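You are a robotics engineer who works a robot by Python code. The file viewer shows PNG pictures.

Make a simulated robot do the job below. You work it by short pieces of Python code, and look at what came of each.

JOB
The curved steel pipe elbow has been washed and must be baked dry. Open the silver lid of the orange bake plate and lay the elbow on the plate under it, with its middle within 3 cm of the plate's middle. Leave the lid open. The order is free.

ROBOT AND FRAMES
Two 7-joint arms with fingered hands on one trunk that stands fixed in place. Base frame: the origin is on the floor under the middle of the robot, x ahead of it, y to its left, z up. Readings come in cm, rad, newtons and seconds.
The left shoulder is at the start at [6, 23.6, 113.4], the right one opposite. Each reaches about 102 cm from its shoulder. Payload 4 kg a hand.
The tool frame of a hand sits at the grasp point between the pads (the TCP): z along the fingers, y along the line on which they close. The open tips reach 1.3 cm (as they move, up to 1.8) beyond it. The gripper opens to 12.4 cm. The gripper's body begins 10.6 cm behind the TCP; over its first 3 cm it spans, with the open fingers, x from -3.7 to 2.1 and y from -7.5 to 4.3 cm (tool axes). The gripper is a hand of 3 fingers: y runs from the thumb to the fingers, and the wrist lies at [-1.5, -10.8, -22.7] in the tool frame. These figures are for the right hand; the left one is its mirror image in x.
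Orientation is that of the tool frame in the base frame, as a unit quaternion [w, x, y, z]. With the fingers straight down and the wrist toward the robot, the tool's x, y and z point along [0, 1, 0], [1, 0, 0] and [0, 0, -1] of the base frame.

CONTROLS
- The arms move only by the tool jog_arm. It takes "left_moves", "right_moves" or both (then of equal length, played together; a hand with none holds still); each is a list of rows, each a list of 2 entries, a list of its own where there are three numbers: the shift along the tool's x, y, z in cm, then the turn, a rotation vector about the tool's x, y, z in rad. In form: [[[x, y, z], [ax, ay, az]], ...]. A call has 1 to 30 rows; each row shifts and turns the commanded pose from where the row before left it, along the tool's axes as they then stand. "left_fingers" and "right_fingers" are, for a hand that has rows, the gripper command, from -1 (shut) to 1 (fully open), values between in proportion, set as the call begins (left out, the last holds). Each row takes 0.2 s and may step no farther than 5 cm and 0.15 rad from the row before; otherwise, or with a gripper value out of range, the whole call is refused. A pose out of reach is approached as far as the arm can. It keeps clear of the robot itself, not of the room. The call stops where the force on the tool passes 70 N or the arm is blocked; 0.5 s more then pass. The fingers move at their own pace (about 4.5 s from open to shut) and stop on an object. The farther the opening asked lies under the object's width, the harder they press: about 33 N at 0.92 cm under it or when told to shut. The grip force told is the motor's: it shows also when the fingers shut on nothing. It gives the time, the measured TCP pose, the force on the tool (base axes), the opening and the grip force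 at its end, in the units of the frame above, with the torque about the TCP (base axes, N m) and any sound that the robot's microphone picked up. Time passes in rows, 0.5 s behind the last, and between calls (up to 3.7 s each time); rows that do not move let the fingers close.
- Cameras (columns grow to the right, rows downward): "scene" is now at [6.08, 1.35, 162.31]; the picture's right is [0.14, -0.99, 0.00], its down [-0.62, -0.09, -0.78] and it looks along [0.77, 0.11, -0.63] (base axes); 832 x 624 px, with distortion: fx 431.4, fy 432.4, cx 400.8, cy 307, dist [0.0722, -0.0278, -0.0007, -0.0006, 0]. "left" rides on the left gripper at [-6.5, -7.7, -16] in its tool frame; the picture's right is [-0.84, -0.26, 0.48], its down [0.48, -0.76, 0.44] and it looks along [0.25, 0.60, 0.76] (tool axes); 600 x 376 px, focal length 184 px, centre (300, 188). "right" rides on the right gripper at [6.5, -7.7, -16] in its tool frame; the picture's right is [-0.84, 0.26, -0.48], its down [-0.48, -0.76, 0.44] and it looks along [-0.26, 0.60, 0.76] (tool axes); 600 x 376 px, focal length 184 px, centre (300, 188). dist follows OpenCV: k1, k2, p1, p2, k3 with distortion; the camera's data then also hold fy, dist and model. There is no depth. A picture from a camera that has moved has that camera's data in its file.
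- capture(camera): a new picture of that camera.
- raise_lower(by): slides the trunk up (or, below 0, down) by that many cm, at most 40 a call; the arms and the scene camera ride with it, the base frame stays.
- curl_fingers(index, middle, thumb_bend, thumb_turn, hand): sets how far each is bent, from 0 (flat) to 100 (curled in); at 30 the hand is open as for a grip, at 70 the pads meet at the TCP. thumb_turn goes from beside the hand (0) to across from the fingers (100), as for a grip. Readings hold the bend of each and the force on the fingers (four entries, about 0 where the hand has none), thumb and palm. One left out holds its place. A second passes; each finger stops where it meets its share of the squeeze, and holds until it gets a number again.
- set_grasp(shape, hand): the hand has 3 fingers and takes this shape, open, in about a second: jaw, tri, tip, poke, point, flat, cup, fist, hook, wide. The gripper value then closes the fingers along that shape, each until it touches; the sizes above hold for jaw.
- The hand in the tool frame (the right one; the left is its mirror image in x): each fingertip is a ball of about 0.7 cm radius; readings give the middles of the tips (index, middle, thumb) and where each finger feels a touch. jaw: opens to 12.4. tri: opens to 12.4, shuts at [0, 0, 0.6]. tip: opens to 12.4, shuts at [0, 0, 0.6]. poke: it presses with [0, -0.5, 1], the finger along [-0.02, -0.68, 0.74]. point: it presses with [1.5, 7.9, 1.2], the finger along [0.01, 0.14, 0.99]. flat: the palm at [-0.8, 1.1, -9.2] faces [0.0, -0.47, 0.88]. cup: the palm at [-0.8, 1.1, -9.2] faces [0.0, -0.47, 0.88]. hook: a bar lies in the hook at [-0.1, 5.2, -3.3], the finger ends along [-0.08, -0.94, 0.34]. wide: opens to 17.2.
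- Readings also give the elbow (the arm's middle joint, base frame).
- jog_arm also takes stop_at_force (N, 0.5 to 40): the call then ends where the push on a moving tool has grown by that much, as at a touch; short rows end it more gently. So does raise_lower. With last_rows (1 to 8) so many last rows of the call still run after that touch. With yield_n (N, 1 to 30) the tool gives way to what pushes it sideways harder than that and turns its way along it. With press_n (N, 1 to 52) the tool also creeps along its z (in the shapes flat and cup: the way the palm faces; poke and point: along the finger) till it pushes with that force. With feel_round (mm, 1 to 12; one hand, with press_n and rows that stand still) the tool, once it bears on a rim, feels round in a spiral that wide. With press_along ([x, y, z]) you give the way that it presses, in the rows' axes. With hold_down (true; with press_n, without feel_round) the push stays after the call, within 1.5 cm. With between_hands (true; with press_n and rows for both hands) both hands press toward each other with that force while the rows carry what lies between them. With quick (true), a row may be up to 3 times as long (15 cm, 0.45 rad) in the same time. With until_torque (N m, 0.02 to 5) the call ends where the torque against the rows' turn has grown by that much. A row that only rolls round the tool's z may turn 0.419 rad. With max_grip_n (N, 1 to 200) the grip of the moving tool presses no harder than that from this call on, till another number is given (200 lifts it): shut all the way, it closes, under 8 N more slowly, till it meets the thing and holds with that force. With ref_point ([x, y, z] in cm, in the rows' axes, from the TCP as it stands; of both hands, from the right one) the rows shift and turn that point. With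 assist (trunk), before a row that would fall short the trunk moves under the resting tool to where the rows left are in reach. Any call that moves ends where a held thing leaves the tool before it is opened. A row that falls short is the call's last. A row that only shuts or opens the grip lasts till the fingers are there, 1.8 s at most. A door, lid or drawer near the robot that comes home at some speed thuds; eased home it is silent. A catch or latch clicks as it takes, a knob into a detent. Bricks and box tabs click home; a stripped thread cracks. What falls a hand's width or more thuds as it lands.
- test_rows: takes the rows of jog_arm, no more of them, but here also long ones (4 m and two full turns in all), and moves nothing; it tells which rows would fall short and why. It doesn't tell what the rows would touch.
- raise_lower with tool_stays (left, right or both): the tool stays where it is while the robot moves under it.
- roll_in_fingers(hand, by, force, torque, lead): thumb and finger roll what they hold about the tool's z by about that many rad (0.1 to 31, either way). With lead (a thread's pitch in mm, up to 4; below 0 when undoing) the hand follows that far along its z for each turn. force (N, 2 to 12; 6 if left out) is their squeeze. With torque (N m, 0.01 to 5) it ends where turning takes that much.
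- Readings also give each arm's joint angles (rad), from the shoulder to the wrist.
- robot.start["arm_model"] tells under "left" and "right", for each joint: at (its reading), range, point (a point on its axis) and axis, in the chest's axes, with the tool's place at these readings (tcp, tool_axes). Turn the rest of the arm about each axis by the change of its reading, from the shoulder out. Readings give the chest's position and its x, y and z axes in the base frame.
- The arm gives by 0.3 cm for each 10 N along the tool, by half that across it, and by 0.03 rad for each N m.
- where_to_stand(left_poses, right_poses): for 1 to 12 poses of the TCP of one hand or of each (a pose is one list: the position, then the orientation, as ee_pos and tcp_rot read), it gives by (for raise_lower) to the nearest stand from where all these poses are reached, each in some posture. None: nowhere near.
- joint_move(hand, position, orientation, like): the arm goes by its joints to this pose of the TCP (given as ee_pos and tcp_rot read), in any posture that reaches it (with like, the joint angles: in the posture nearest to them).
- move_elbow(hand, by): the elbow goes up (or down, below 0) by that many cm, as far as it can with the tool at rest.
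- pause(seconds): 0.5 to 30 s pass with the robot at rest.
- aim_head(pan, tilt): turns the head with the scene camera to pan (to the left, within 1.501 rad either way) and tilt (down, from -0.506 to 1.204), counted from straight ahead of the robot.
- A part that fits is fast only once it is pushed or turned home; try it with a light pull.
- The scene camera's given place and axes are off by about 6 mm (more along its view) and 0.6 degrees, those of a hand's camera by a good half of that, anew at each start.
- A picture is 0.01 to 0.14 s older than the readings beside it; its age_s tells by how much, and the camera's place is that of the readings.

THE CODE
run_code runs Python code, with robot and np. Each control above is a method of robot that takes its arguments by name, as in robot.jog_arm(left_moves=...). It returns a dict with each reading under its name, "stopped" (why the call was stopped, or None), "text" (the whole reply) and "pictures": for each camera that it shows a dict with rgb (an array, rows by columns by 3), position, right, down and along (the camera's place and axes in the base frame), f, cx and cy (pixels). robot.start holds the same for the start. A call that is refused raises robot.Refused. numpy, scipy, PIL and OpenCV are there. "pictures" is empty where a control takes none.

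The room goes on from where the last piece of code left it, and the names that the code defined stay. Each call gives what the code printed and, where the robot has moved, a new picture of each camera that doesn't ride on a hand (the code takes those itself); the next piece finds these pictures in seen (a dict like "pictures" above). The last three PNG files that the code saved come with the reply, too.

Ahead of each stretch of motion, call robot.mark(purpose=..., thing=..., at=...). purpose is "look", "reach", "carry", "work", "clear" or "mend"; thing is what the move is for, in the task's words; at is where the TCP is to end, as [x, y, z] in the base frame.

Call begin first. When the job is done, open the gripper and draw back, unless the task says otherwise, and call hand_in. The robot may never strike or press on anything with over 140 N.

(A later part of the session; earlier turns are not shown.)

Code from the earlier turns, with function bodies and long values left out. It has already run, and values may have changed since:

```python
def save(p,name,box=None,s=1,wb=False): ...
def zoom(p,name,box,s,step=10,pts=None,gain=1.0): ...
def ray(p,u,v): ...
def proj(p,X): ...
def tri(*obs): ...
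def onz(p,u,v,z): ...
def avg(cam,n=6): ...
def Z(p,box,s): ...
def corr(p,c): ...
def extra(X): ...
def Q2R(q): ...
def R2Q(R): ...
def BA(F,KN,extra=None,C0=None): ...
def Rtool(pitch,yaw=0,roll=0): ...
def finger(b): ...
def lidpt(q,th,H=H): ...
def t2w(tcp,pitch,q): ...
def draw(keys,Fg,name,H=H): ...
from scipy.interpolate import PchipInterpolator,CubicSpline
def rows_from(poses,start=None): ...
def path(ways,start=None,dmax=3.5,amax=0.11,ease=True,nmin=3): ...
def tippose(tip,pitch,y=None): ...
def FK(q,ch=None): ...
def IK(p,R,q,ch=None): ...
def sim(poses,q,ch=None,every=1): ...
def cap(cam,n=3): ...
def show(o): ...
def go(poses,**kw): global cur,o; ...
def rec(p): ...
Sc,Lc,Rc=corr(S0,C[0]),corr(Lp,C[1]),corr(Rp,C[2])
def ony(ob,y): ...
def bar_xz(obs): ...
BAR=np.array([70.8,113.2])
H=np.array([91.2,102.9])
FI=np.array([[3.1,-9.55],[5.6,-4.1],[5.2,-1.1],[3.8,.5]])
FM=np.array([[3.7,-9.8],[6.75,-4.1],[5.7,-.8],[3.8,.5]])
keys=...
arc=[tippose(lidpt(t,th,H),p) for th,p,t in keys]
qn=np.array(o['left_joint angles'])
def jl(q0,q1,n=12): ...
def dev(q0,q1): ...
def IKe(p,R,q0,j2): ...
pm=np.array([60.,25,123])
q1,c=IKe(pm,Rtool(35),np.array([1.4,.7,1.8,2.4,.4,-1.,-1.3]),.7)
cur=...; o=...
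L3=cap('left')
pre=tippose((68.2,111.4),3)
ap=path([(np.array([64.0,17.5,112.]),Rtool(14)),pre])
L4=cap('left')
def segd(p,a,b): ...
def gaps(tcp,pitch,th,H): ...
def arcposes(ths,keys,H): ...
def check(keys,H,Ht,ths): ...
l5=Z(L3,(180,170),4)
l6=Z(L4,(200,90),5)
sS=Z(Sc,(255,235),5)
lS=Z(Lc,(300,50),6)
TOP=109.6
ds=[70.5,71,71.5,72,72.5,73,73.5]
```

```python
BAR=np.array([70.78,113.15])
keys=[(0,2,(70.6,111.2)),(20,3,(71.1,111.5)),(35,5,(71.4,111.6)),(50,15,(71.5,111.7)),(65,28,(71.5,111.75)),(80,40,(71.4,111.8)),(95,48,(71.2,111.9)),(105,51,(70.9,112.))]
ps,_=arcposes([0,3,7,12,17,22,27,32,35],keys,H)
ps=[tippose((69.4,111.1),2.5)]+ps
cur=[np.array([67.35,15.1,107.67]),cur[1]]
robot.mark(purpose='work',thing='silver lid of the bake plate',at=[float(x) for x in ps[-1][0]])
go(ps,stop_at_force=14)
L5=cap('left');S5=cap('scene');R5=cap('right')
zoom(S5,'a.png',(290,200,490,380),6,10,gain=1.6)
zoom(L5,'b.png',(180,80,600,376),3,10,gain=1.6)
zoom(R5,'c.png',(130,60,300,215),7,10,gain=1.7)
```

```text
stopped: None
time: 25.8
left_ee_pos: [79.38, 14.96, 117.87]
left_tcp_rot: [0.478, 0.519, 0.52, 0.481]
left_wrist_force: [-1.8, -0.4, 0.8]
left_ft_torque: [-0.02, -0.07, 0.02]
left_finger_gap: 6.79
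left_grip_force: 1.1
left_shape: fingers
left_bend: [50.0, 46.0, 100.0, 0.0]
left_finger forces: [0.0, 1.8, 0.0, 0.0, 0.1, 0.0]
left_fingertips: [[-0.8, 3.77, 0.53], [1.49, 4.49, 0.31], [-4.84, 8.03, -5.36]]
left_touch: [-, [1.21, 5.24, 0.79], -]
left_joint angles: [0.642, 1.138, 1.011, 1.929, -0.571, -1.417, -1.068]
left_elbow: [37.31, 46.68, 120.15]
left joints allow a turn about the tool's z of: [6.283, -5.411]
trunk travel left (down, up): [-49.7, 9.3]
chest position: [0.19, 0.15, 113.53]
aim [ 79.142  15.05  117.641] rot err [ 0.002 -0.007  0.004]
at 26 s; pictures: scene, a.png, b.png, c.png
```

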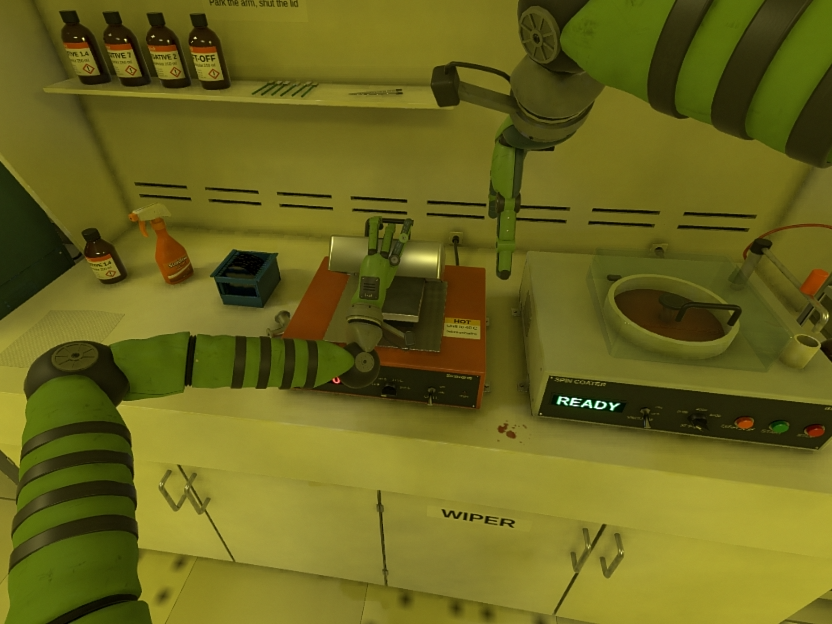

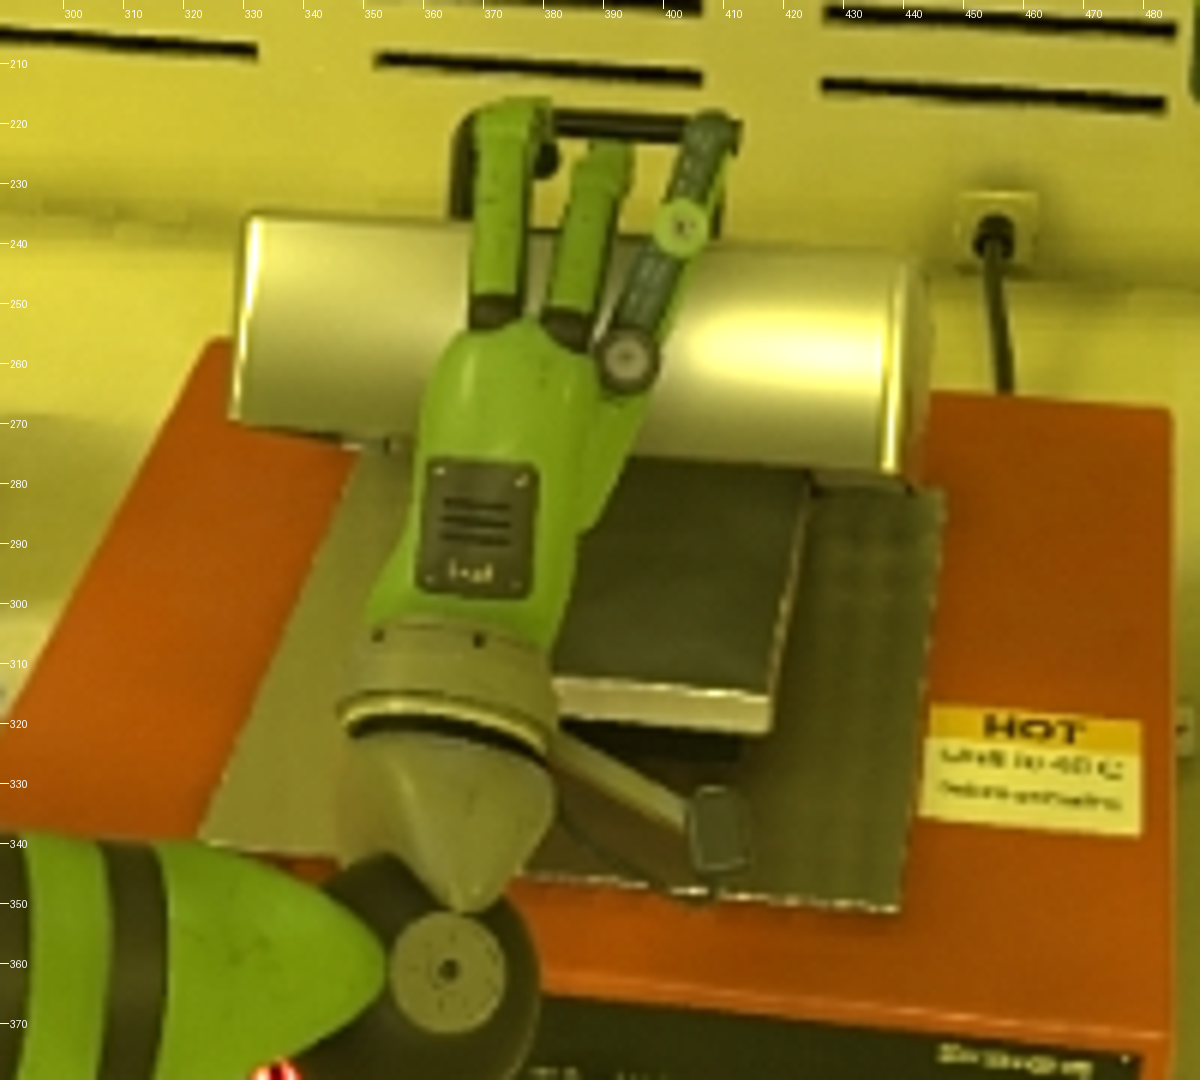

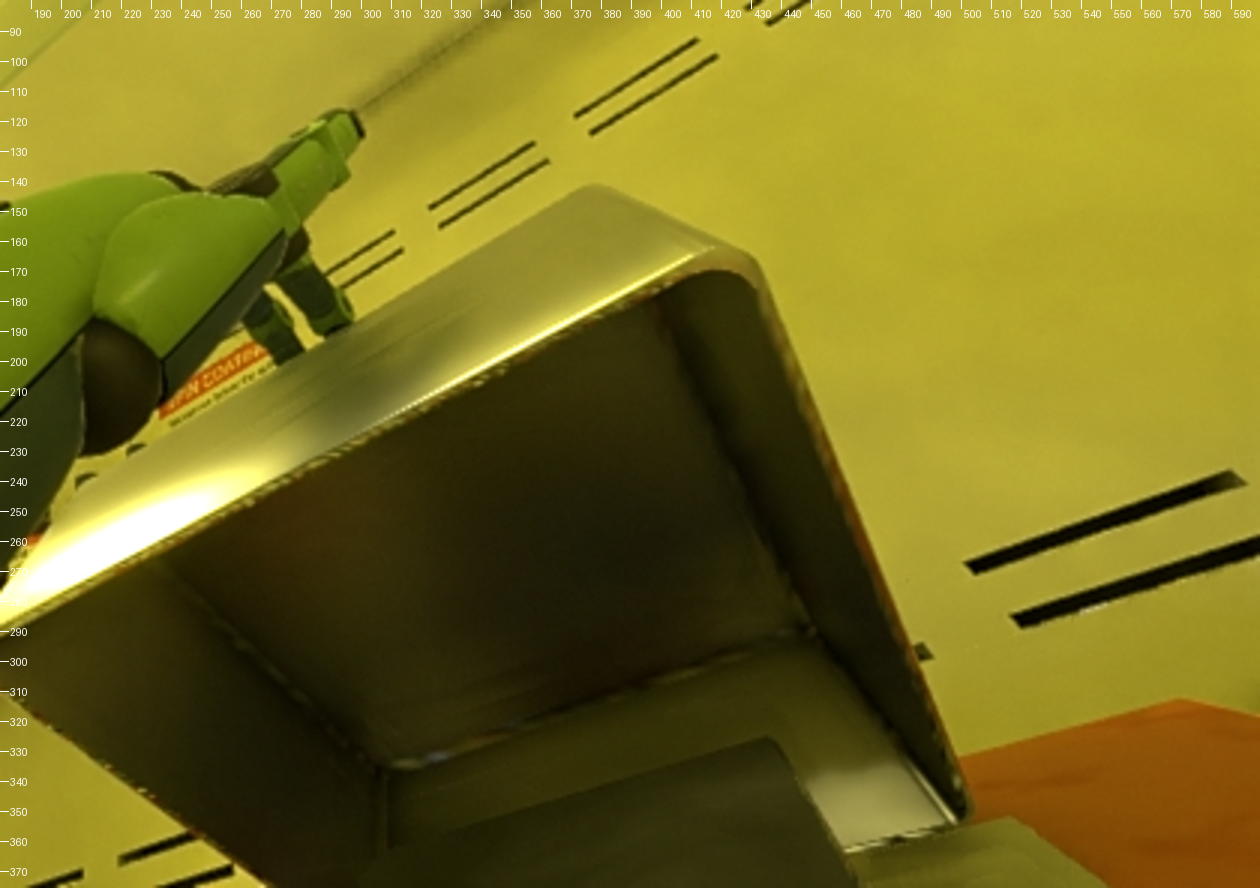

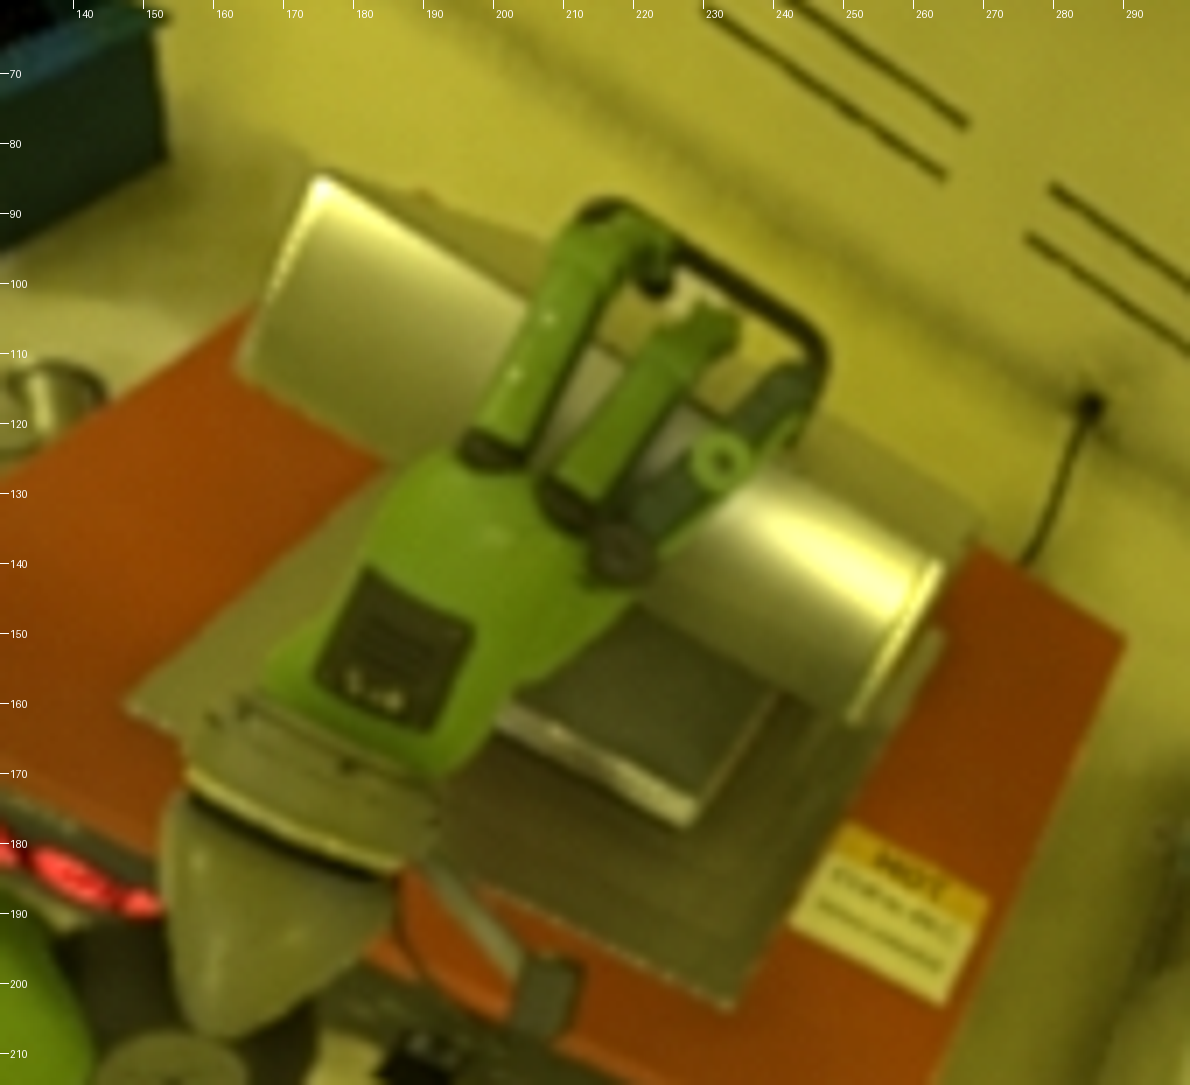

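```python
s5=Z(S5,(290,200),6);l5=Z(L5,(180,80),3);r5=Z(R5,(130,60),7)
p5=np.array(o['left_ee_pos']);Rr5=Q2R(o['left_tcp_rot'])
tc=np.array([1.21,5.24,.79]);tp=np.array([1.49,4.49,.31]);n=(tc-tp)*[0,1,1];n/=np.linalg.norm(n)
print('bar from touch',p5+Rr5@(tc+.45*n),'touch',p5+Rr5@tc)
print('bar L corner',tri(s5(468,124),r5(605,210)),'R',tri(s5(733,130),r5(815,345)))
for ob in (s5(620,123),r5(740,285)):
    o_,d=ray(*ob);print([ (o_+d*(x-o_[0])/d[0]).round(2) for x in(80,81)])
print('top edge',bar_xz([s5(400,218),l5(450,266),r5(440,245)]),'bottom edge',bar_xz([s5(720,462),l5(450,385),r5(720,652)]))
print('plate FR top',tri(s5(772,697),r5(698,803)),'FR bottom',tri(s5(770,733),r5(686,830)))
print('lid back right bottom',ony(l5(965,820),4.2),'base BR',ony(l5(1010,817),3.15))
for th in(34,35,36,37):print(th,lidpt(BAR,th,H),lidpt((69.15,109.5),th,H),lidpt((69.05,102.6),th,H))
print('plate BR',ony(l5(772,736),8.5))
```

```text
bar from touch [ 80.854  16.164 123.391] touch [ 80.582  16.164 123.033]
bar L corner (array([ 81.  ,  19.08, 122.82]), [0.13, 0.13]) R (array([ 78.48,  10.59, 124.77]), [0.44, 0.44])
[array([ 80.  ,  14.  , 123.81]), array([ 81.  ,  14.18, 123.29])]
[array([ 80.  ,  14.09, 124.04]), array([ 81.  ,  14.41, 123.21])]
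top edge [ 77.341 121.248] bottom edge [ 73.183 115.84 ]
plate FR top (array([ 73.13,   8.16, 106.53]), [0.14, 0.14]) FR bottom (array([ 72.29,   8.08, 105.65]), [0.11, 0.11])
lid back right bottom [ 90.539   4.2   102.82 ] base BR [ 90.305   3.15  102.737]
34 [ 80.003 122.816] [ 76.61  120.702] [ 72.669 115.037]
35 [ 80.352 123.009] [ 76.923 120.954] [ 72.884 115.359]
36 [ 80.705 123.195] [ 77.241 121.2  ] [ 73.104 115.677]
37 [ 81.06  123.375] [ 77.562 121.441] [ 73.33  115.991]
plate BR [-178.58    8.5   157.7 ]
at 26 s; pictures: none, as the robot has not moved
```

```python
H=np.array([91.15,102.85])
keys=[(0,2,(70.6,111.2)),(20,3,(71.1,111.5)),(35,5,(71.4,111.6)),(50,17,(71.7,111.7)),(65,30,(71.7,111.75)),(80,42,(71.6,111.8)),(95,49,(71.3,111.9)),(105,51,(71.0,112.))]
ps,_=arcposes([38,43,49,55,61,67,73,78,82,85],keys,H)
robot.mark(purpose='work',thing='silver lid of the bake plate',at=[float(x) for x in ps[-1][0]])
go(ps,stop_at_force=10)
L6=cap('left');S6=cap('scene');R6=cap('right')
zoom(S6,'a.png',(290,140,490,360),5,10,gain=1.6)
zoom(L6,'b.png',(180,80,600,376),3,10,gain=1.6)
zoom(R6,'c.png',(140,30,320,215),6,10,gain=1.7)
```

```text
stopped: None
time: 33.1
left_ee_pos: [95.49, 14.89, 120.83]
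left_tcp_rot: [0.272, 0.652, 0.653, 0.272]
left_wrist_force: [0.2, -0.2, -0.1]
left_ft_torque: [0.0, -0.02, 0.0]
left_finger_gap: 6.83
left_grip_force: 0.0
left_shape: fingers
left_bend: [50.0, 50.0, 100.0, 0.0]
left_finger forces: [0.0, 0.0, 0.0, 0.0, 0.1, 0.0]
left_fingertips: [[-0.8, 3.77, 0.53], [0.91, 3.85, 0.56], [-4.84, 8.03, -5.36]]
left_joint angles: [0.284, 1.0, 0.948, 1.201, 0.648, -0.667, -1.655]
left_elbow: [40.16, 36.4, 129.38]
left joints allow a turn about the tool's z of: [0.524, -1.396]
trunk travel left (down, up): [-49.7, 9.3]
chest position: [0.27, -0.05, 113.44]
aim [ 95.349  15.05  120.838] rot err [-0.001 -0.001  0.001]
at 33 s; pictures: scene, a.png, b.png, c.png
```

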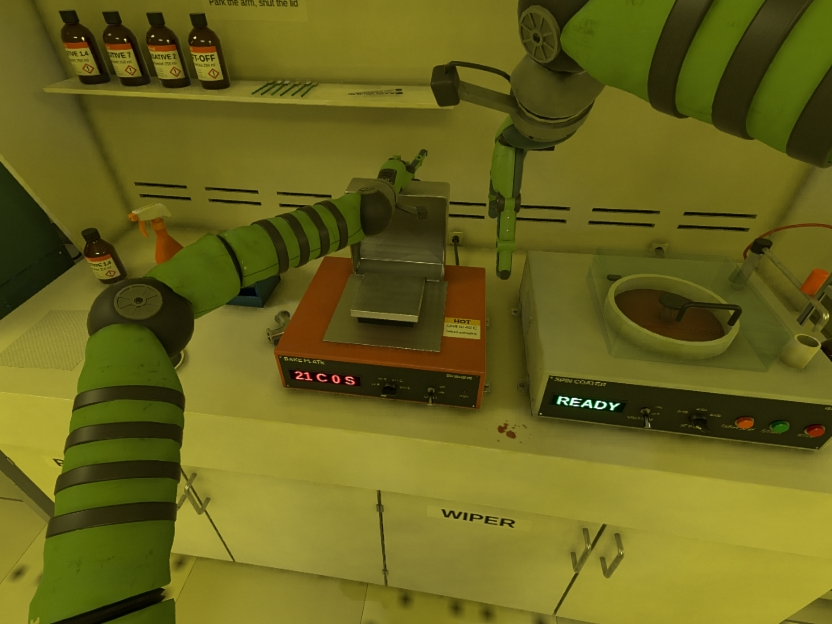

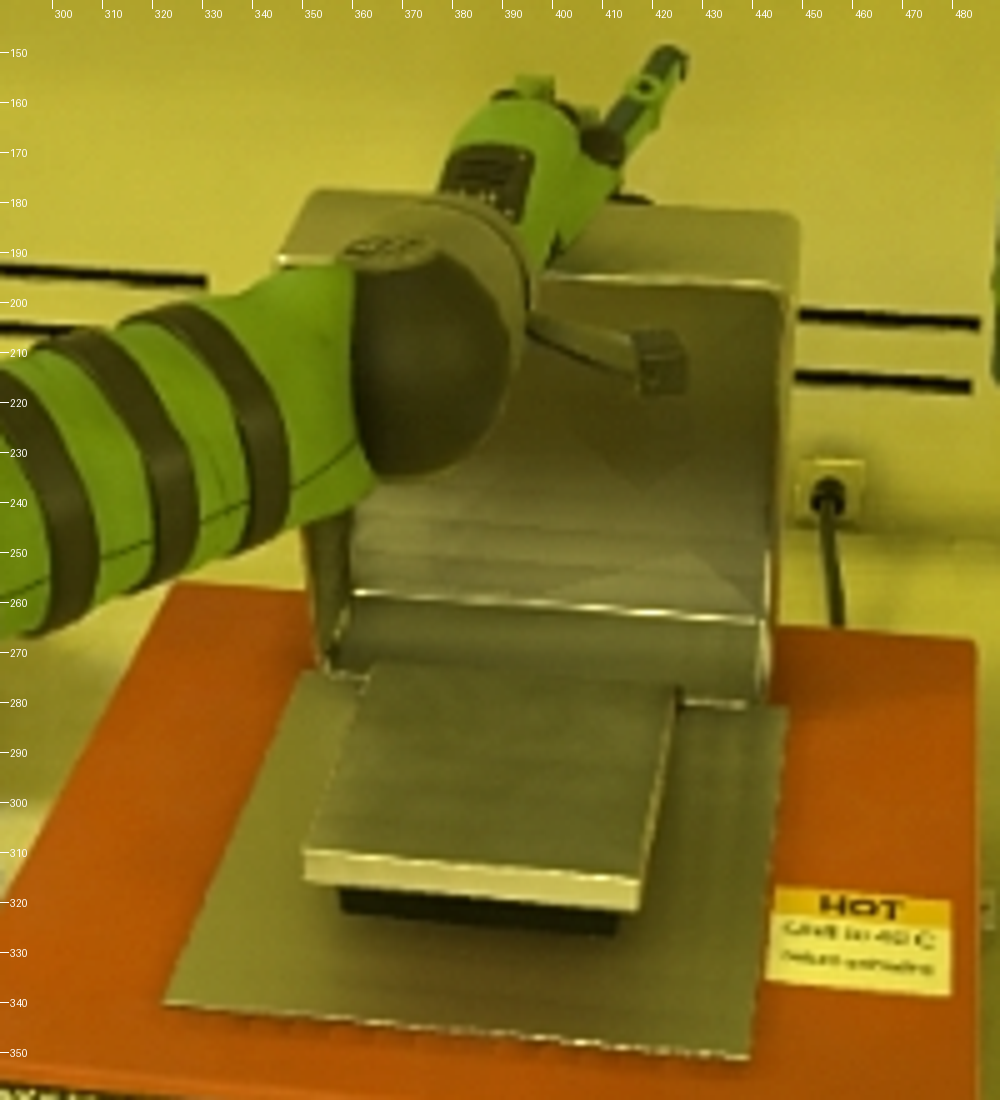

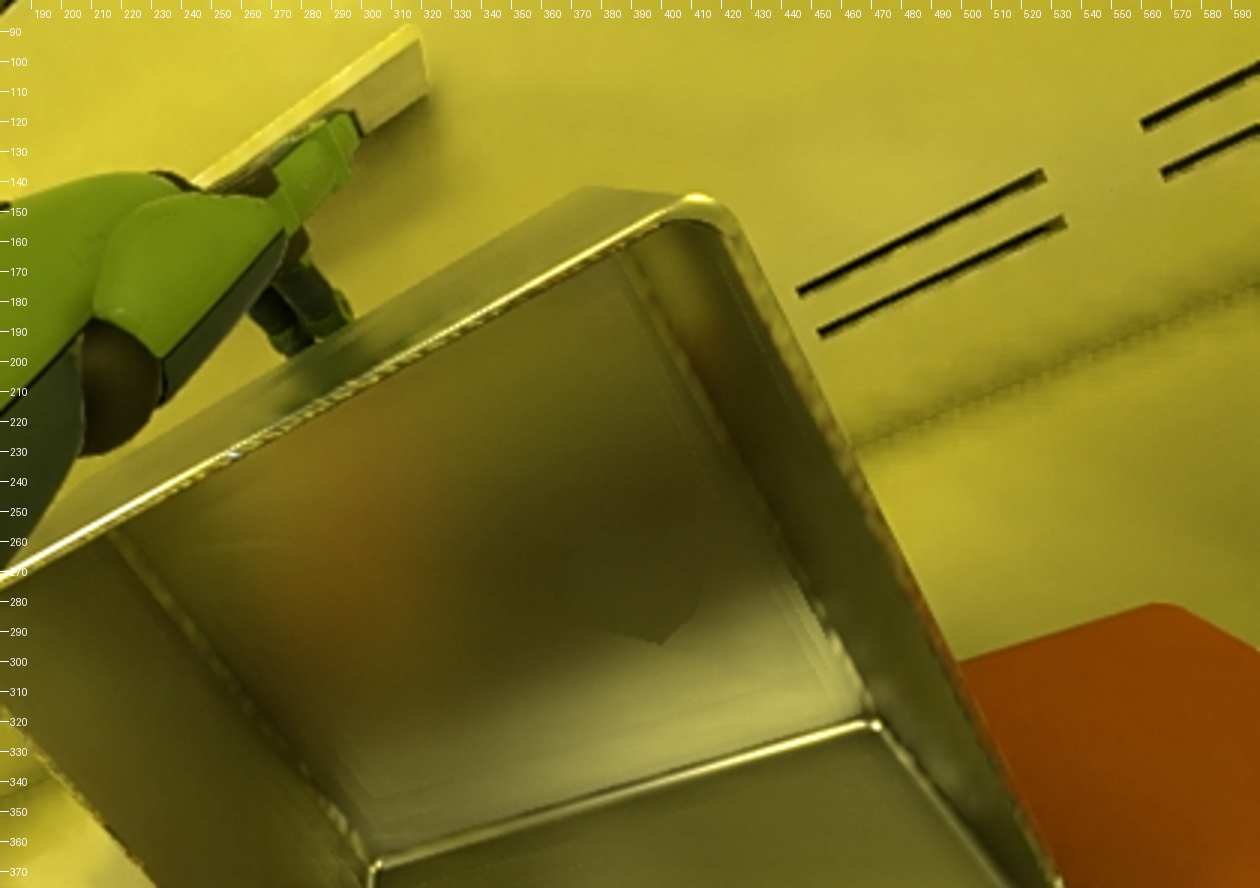

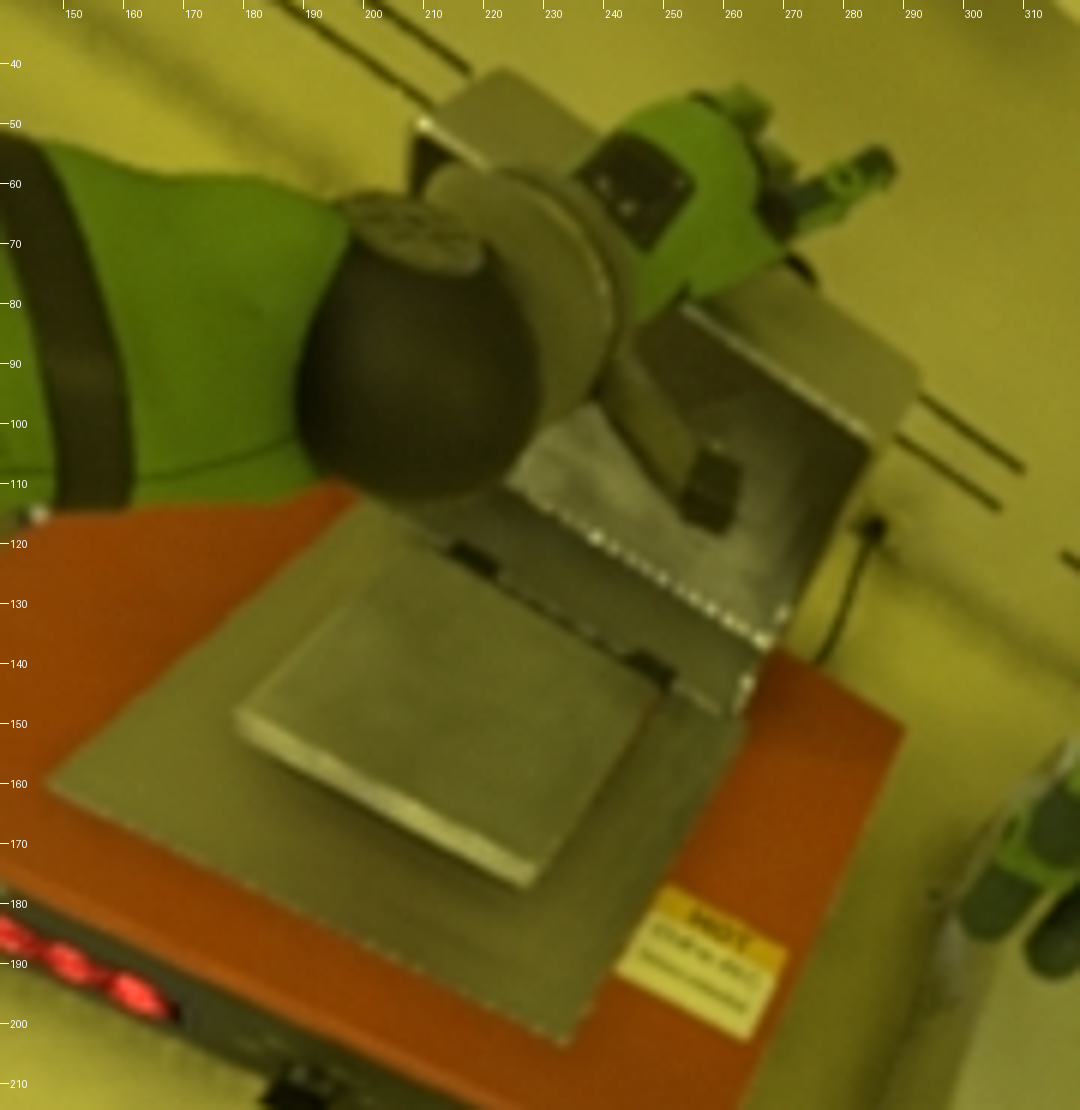

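```python
s6=Z(S6,(290,140),5);l6=Z(L6,(180,80),3);r6=Z(R6,(140,30),6)
def ang(q,q0): 
    a=np.array(q)-H;b=np.array(q0)-H;return round(float(np.degrees(np.arctan2(b[1],b[0])%(2*np.pi)-np.arctan2(a[1],a[0]))),1),round(float(np.linalg.norm(a)-np.linalg.norm(b)),2)
te=bar_xz([s6(700,209),l6(450,266),r6(850,313)]);be=bar_xz([s6(700,286),l6(450,338),r6(780,378)])
print(te,be,ang(te,(69.15,109.5)),ang(be,(69.05,102.6)))
ps,_=arcposes([87,89,91,93,95,97,99,101,103,105],keys,H)
print(robot.test_rows(left_moves=rows_from(ps))['text'])
robot.mark(purpose='work',thing='silver lid of the bake plate',at=[float(x) for x in ps[-1][0]])
go(ps,stop_at_force=3)
L7=cap('left');S7=cap('scene');R7=cap('right')
zoom(S7,'a.png',(290,140,490,360),5,10,gain=1.6)
zoom(L7,'b.png',(180,80,600,376),3,10,gain=1.6)
zoom(R7,'c.png',(140,30,320,215),6,10,gain=1.7)
```

```text
[ 97.155 124.56 ] [ 90.46  123.958] (88.6, -0.46) (88.8, -0.98)
every row is in reach
left fingertips at the last pose, as now bent (base frame): [[105.4, 14.2, 119.9], [105.4, 15.9, 119.9], [105.0, 10.2, 127.2]]
stopped: stopped in row 8 (left hand): the force on the tool changed by as much as was asked; the commanded pose now lies on the row's line, as far along as the tool got
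time: 36.0
left_ee_pos: [99.97, 14.81, 119.24]
left_tcp_rot: [0.244, 0.664, 0.664, 0.242]
left_wrist_force: [-0.4, 0.1, 0.0]
left_ft_torque: [0.01, -0.02, 0.03]
left_finger_gap: 6.47
left_grip_force: 0.0
left_shape: fingers
left_bend: [47.0, 49.0, 100.0, 0.0]
left_finger forces: [0.0, 0.1, 0.1, 0.0, 0.0, 0.0]
left_fingertips: [[-0.89, 4.32, 0.58], [0.93, 3.88, 0.48], [-4.84, 8.03, -5.36]]
left_joint angles: [0.145, 1.107, 0.866, 0.86, 0.969, -0.55, -1.983]
left_elbow: [42.8, 30.93, 127.22]
left joints allow a turn about the tool's z of: [0.175, -0.873]
trunk travel left (down, up): [-49.7, 9.3]
chest position: [0.25, -0.06, 113.44]
stopped in row 8 (left hand): the force on the tool changed by as much as was asked; the commanded pose now lies on the row's line, as far along as the tool got
aim [101.936  15.05  117.942] rot err [-0.003 -0.021 -0.001]
at 36 s; pictures: scene, a.png, b.png, c.png
```

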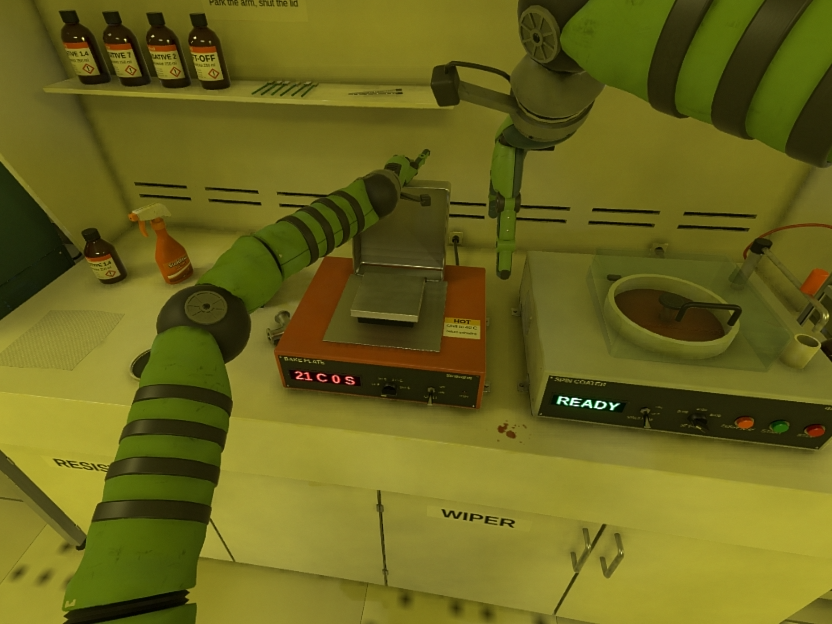

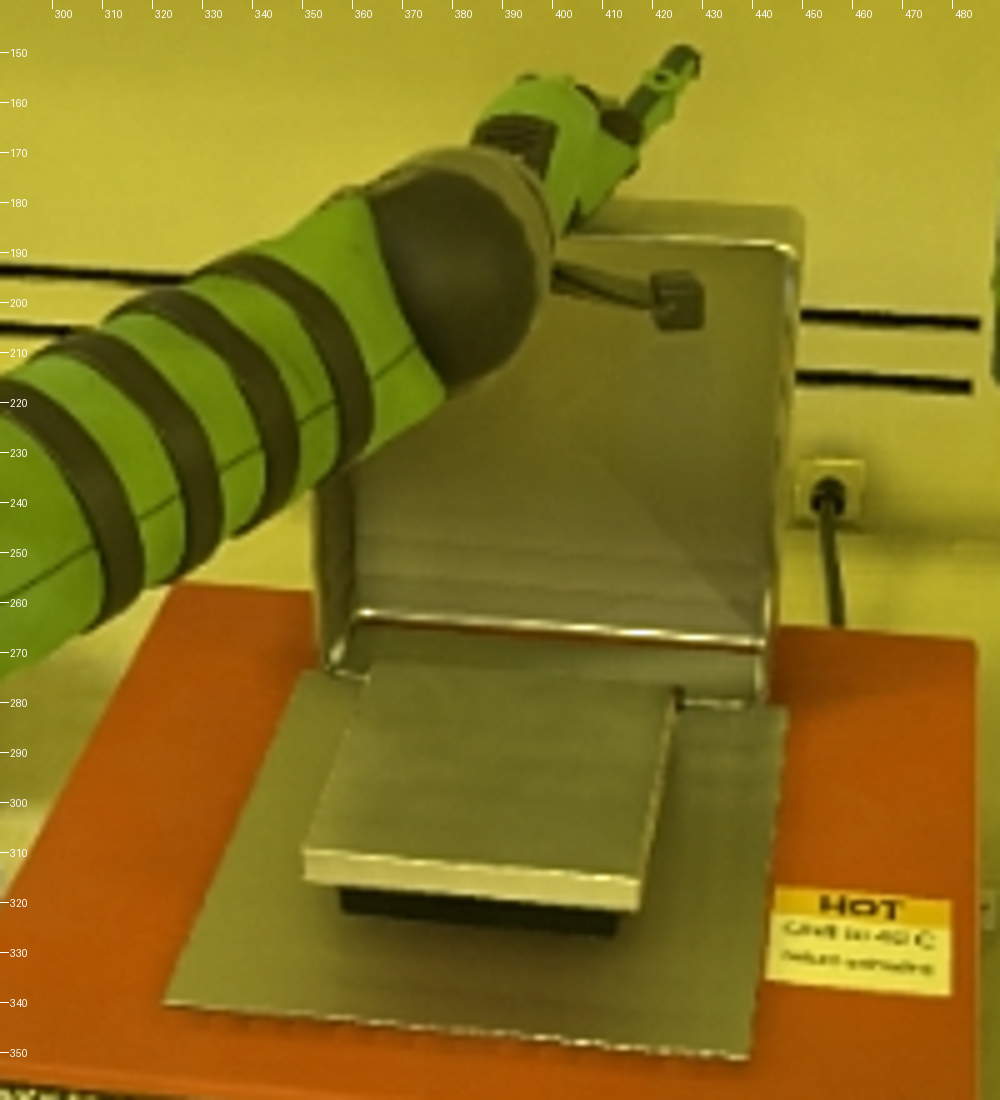

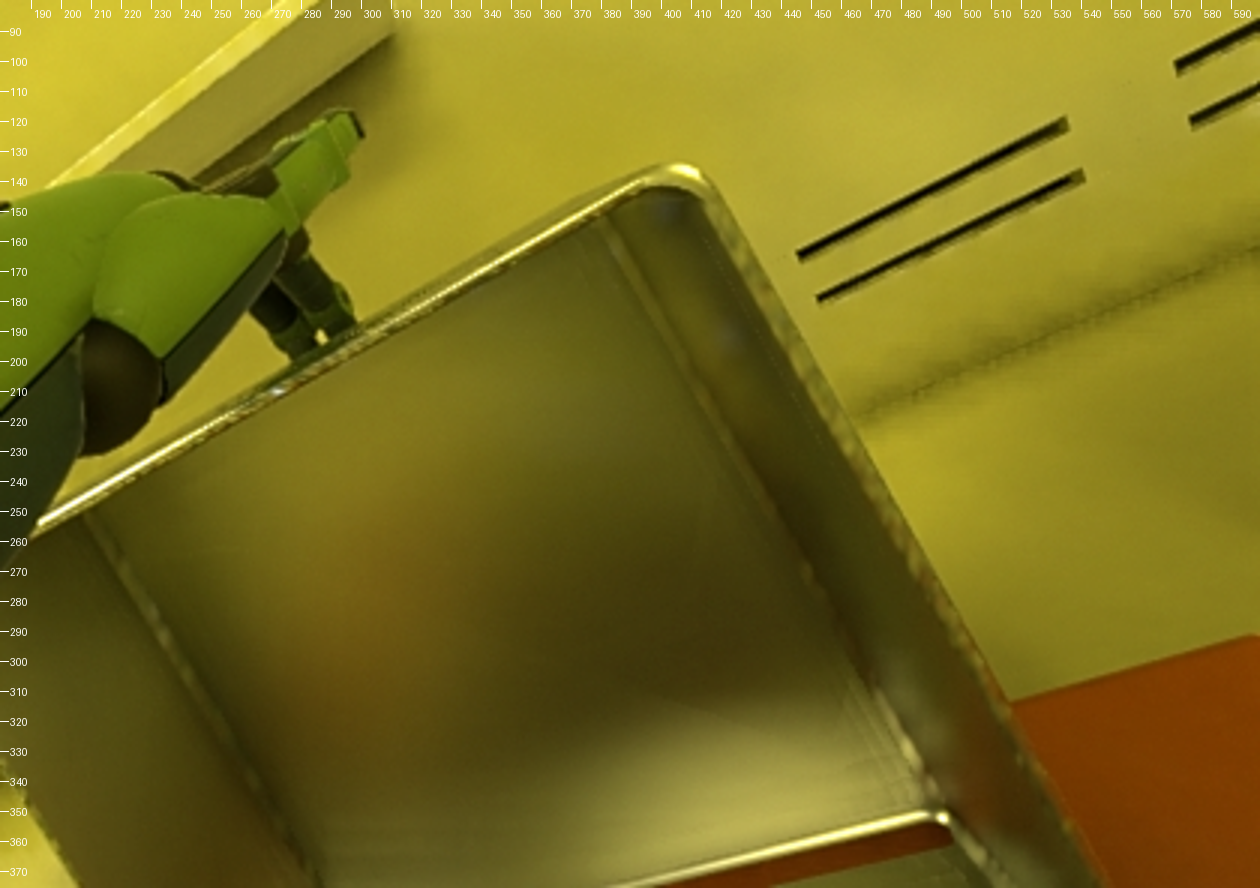

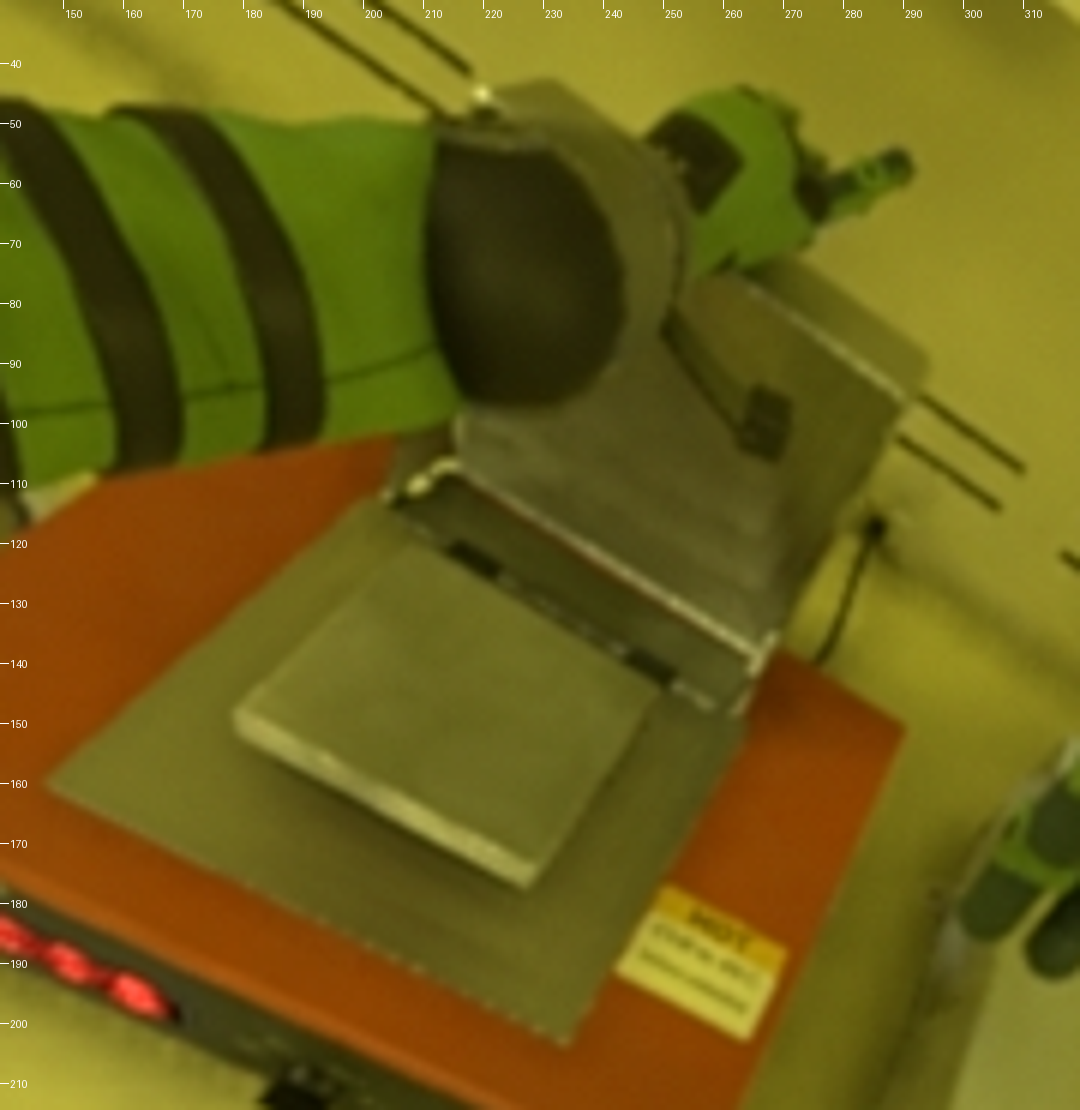

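```python
s7=Z(S7,(290,140),5);l7=Z(L7,(180,80),3);r7=Z(R7,(140,30),6)
te=bar_xz([s7(700,203),l7(450,271),r7(860,307)]);be=bar_xz([s7(700,243),l7(450,294),r7(820,335)])
print(te,be,ang(te,(69.15,109.5)),ang(be,(69.05,102.6)))
print('plate',tri(s7(305,850),r7(236,708)),tri(s7(641,881),r7(538,866)),tri(s7(677,686),r7(661,686)))
print('flangeA',tri((Sc,269.3,335.7),(Lc,322.7,189.3),(Rc,117.7,128)),'flangeB',tri((Sc,282.2,316.3),(Lc,316.5,176),(Rc,137.3,115.3)))
print('stain',tri((Sc,511,434),(Lc,534,143),(Rc,256,259)))
p0=cur[0].copy();cur[1]=Rtool(49.85)
up=[(p0+[.03,0,.6],Rtool(49.85)),(p0+[.25,0,2.0],Rtool(49.85)),(p0+[.45,0,4.0],Rtool(49.85))]
look=(np.array([82.6,44.6,101.5]),Rtool(80,-45))
tr_=path([(np.array([98.8,16.5,126.3]),Rtool(50,-1)),(np.array([92,24.,127.]),Rtool(55,-9)),(np.array([85,36.5,120.]),Rtool(66,-26)),(np.array([82.3,44,109.]),Rtool(76,-40)),look],start=up[-1],dmax=3.3,ease=False)
tr_=tr_[:-1]+[((tr_[-2][0]*.3+look[0]*.7),look[1]),look]
ps=up+tr_
t=robot.test_rows(left_moves=rows_from(ps))['text'];print(len(ps),t)
_=sim(ps,np.array(o['left_joint angles']),every=2)
```

```text
[101.532 122.855] [ 95.946 123.491] (100.6, -0.44) (103.7, -0.91)
plate (array([ 72.72,  21.98, 106.9 ]), [0.1, 0.1]) (array([ 73.41,   8.25, 106.26]), [0.12, 0.12]) (array([ 86.92,   8.28, 106.57]), [0.12, 0.12])
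flangeA (array([78.02, 44.46, 91.89]), [0.1, 0.19, 0.21]) flangeB (array([85.91, 44.61, 91.39]), [0.14, 0.14, 0.16])
stain (array([ 59.56, -11.84,  90.1 ]), [0.15, 0.06, 0.13])
20 left hand would fall short: row 11, 12, 13, 14, 15, 16, 17, 18, 19 (row 11: joint 7 at its end (1 is at the shoulder); short by 3.2 cm and 0.07 rad; another posture of the arm reaches the last pose; with assist the robot looks for a place from which the rows are in reach)
left fingertips at the last pose, as now bent (base frame): [[85.0, 41.1, 101.7], [86.0, 42.6, 101.6], [84.2, 36.4, 108.2]]
[100.   14.8 119.8] [ 0.14  1.11  0.87  0.84  1.   -0.55 -2.02] 0.0 elbow [ 43.  31. 127.] wrist [ 77.  16. 130.]
[100.4  14.8 123.2] [ 0.09  1.11  0.89  0.72  1.14 -0.55 -2.19] 0.0 elbow [ 43.  29. 128.] wrist [ 78.  16. 134.]
[ 97.3  18.1 126.6] [ 0.2   0.99  0.94  0.89  1.23 -0.55 -2.25] 0.01 elbow [ 40.  34. 131.] wrist [ 75.  21. 137.]
[ 92.7  23.  127. ] [ 0.4   0.88  1.03  1.07  1.48 -0.52 -2.49] 0.01 elbow [ 37.  40. 133.] wrist [ 71.  28. 139.]
[ 89.3  28.1 125.9] [ 0.58  0.87  1.2   1.12  1.78 -0.55 -2.88] 0.01 elbow [ 34.  45. 132.] wrist [ 69.  35. 140.]
[ 86.5  33.3 122.6] [ 0.73  1.16  1.74  1.1   1.58 -0.91 -3.  ] 5.76 elbow [ 36.  49. 122.] wrist [ 68.  42. 138.]
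[ 84.5  37.8 118.8] [ 0.73  1.28  1.94  0.99  1.57 -1.13 -3.  ] 14.35 elbow [ 36.  49. 118.] wrist [ 69.  48. 136.]
[ 82.9  42.1 113.7] [ 0.69  1.33  2.05  0.78  1.57 -1.3  -3.  ] 23.14 elbow [ 38.  47. 117.] wrist [ 71.  54. 133.]
[ 82.3  44.1 107.9] [ 0.55  1.31  2.06  0.39  1.57 -1.4  -3.  ] 33.25 elbow [ 40.  43. 119.] wrist [ 74.  57. 129.]
[ 82.5  44.6 102.5] [ 0.55  1.46  2.1   0.33  1.55 -1.45 -3.  ] 38.86 elbow [ 41.  42. 113.] wrist [ 75.  57. 117.]
[ 82.6  44.6 101.5] [ 0.55  1.46  2.1   0.33  1.55 -1.44 -3.  ] 38.85 elbow [ 41.  42. 113.] wrist [ 75.  57. 117.]
at 36 s; pictures: scene
```

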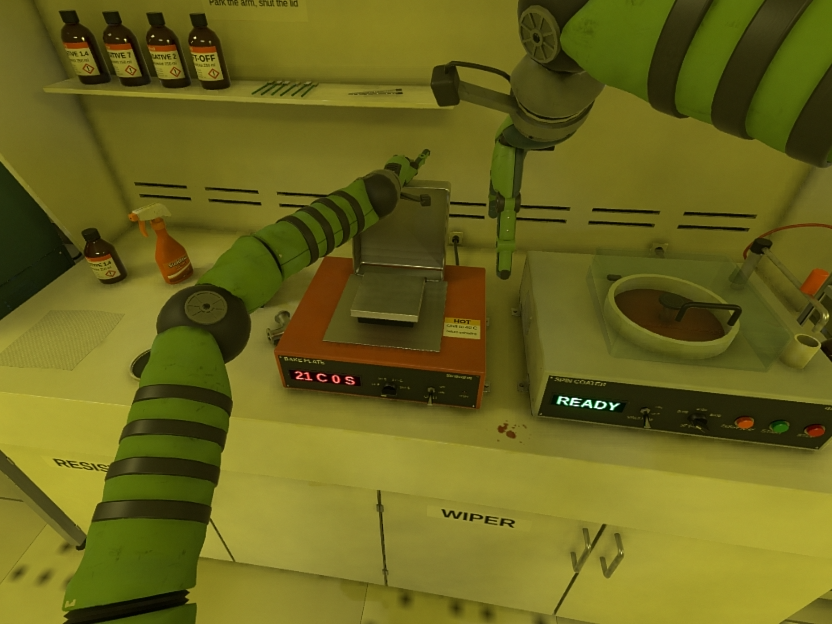

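```python
clr=up+[(p0+[-.2,.4,5.9],Rtool(49.85)),(p0+[-2.2,1.4,7.1],Rtool(49.85,-1)),(p0+[-4.6,2.6,7.5],Rtool(49.85,-2)),(p0+[-5.8,3.2,7.6],Rtool(49.85,-3))]
print(robot.test_rows(left_moves=rows_from(clr))['text'])
qc=sim(clr,np.array(o['left_joint angles']))
look=(np.array([82.0,45.0,103.]),Rtool(80,-45))
for q0 in([.45,1.3,.5,.6,-.3,.9,-.5],[.6,1.45,1.0,.6,-.6,.9,-.5]):
    ql,e=IK(*look,q0);print(ql,e);jl(qc,ql,10)
```

```text
every row is in reach
left fingertips at the last pose, as now bent (base frame): [[97.8, 17.1, 129.2], [97.6, 18.9, 128.9], [96.7, 13.3, 136.1]]
[100.   14.8 119.8] [ 0.14  1.11  0.87  0.84  1.   -0.55 -2.02] 0.0 elbow [ 43.  31. 127.] wrist [ 77.  16. 130.]
[100.2  14.8 121.2] [ 0.12  1.11  0.87  0.79  1.06 -0.55 -2.09] 0.0 elbow [ 43.  30. 127.] wrist [ 77.  16. 132.]
[100.4  14.8 123.2] [ 0.09  1.11  0.89  0.72  1.14 -0.55 -2.19] 0.0 elbow [ 43.  29. 128.] wrist [ 78.  16. 134.]
[ 99.8  15.2 125.1] [ 0.09  1.08  0.9   0.73  1.17 -0.57 -2.23] 0.0 elbow [ 42.  29. 129.] wrist [ 77.  17. 136.]
[ 97.8  16.2 126.3] [ 0.16  1.01  0.91  0.88  1.15 -0.57 -2.17] 0.01 elbow [ 41.  32. 131.] wrist [ 75.  18. 137.]
[ 95.4  17.4 126.7] [ 0.24  0.93  0.92  1.03  1.12 -0.57 -2.08] 0.01 elbow [ 39.  35. 132.] wrist [ 73.  20. 137.]
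[ 94.2  18.  126.8] [ 0.28  0.89  0.93  1.1   1.12 -0.55 -2.05] 0.0 elbow [ 38.  37. 133.] wrist [ 71.  21. 137.]
[ 0.653  1.074  0.891  0.676 -0.381  1.101 -1.118] 0.004216786994292857
0.0 tcp [ 94.2  18.  126.8] tip [ 97.4  17.8 128.9] z [ 0.64 -0.03 -0.76] elb [ 38.  37. 133.] wr [ 71.  21. 137.]
0.1 tcp [ 96.3  19.9 128.5] tip [ 99.2  19.6 130.9] z [ 0.73 -0.08 -0.68] elb [ 38.  38. 132.] wr [ 73.  24. 136.]
0.2 tcp [ 97.4  21.6 129.3] tip [100.1  21.1 132. ] z [ 0.78 -0.13 -0.61] elb [ 38.  39. 131.] wr [ 74.  28. 135.]
0.3 tcp [ 97.8  23.2 129.1] tip [100.3  22.3 131.9] z [ 0.8  -0.18 -0.58] elb [ 38.  40. 130.] wr [ 74.  31. 134.]
0.4 tcp [ 97.6  24.8 127.7] tip [ 99.9  23.5 130.5] z [ 0.79 -0.23 -0.57] elb [ 38.  41. 129.] wr [ 75.  35. 132.]
0.5 tcp [ 96.7  26.6 125.2] tip [ 98.9  25.  127.9] z [ 0.75 -0.27 -0.61] elb [ 38.  42. 128.] wr [ 75.  38. 131.]
0.6 tcp [ 95.2  28.9 121.6] tip [ 97.5  26.9 124. ] z [ 0.68 -0.29 -0.67] elb [ 38.  43. 127.] wr [ 75.  42. 129.]
0.7 tcp [ 93.1  31.8 117.2] tip [ 95.4  29.5 119.2] z [ 0.59 -0.29 -0.76] elb [ 38.  44. 126.] wr [ 75.  46. 128.]
0.8 tcp [ 90.3  35.5 112.4] tip [ 92.7  33.  113.9] z [ 0.46 -0.25 -0.85] elb [ 37.  45. 125.] wr [ 74.  49. 126.]
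0.9 tcp [ 86.6  40.  107.5] tip [ 89.2  37.3 108.4] z [ 0.31 -0.2  -0.93] elb [ 37.  46. 124.] wr [ 74.  53. 125.]
1.0 tcp [ 82.  45. 103.] tip [ 84.7  42.3 103.2] z [ 0.12 -0.12 -0.98] elb [ 37.  48. 123.] wr [ 73.  56. 123.]
[ 0.708  1.158  1.205  0.677 -0.711  1.155 -1.019] 0.004668868937892389
0.0 tcp [ 94.2  18.  126.8] tip [ 97.4  17.8 128.9] z [ 0.64 -0.03 -0.76] elb [ 38.  37. 133.] wr [ 71.  21. 137.]
0.1 tcp [ 96.2  19.3 129.3] tip [ 99.1  18.9 131.8] z [ 0.74 -0.1  -0.67] elb [ 38.  38. 132.] wr [ 73.  24. 136.]
0.2 tcp [ 97.3  20.4 130.8] tip [ 99.8  19.7 133.6] z [ 0.8  -0.16 -0.58] elb [ 38.  39. 131.] wr [ 73.  27. 135.]
0.3 tcp [ 97.5  21.4 131. ] tip [ 99.7  20.5 134. ] z [ 0.81 -0.23 -0.54] elb [ 38.  40. 129.] wr [ 74.  30. 134.]
0.4 tcp [ 97.   22.7 129.9] tip [ 99.1  21.4 132.8] z [ 0.8  -0.29 -0.53] elb [ 38.  41. 128.] wr [ 75.  34. 133.]
0.5 tcp [ 96.1  24.4 127.4] tip [ 98.1  22.7 130.1] z [ 0.76 -0.33 -0.56] elb [ 38.  43. 127.] wr [ 75.  38. 132.]
0.6 tcp [ 94.6  26.8 123.6] tip [ 96.6  24.7 126.1] z [ 0.69 -0.35 -0.64] elb [ 38.  44. 125.] wr [ 75.  41. 130.]
0.7 tcp [ 92.6  30.  118.8] tip [ 94.8  27.6 121. ] z [ 0.6  -0.33 -0.73] elb [ 38.  45. 124.] wr [ 75.  45. 129.]
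0.8 tcp [ 90.   34.2 113.5] tip [ 92.3  31.6 115.1] z [ 0.47 -0.28 -0.84] elb [ 38.  46. 123.] wr [ 75.  49. 127.]
0.9 tcp [ 86.5  39.3 108.1] tip [ 89.   36.6 109. ] z [ 0.31 -0.21 -0.93] elb [ 37.  47. 121.] wr [ 74.  53. 125.]
1.0 tcp [ 82.  45. 103.] tip [ 84.7  42.3 103.2] z [ 0.12 -0.12 -0.98] elb [ 36.  48. 120.] wr [ 73.  56. 123.]
at 36 s; pictures: scene
```

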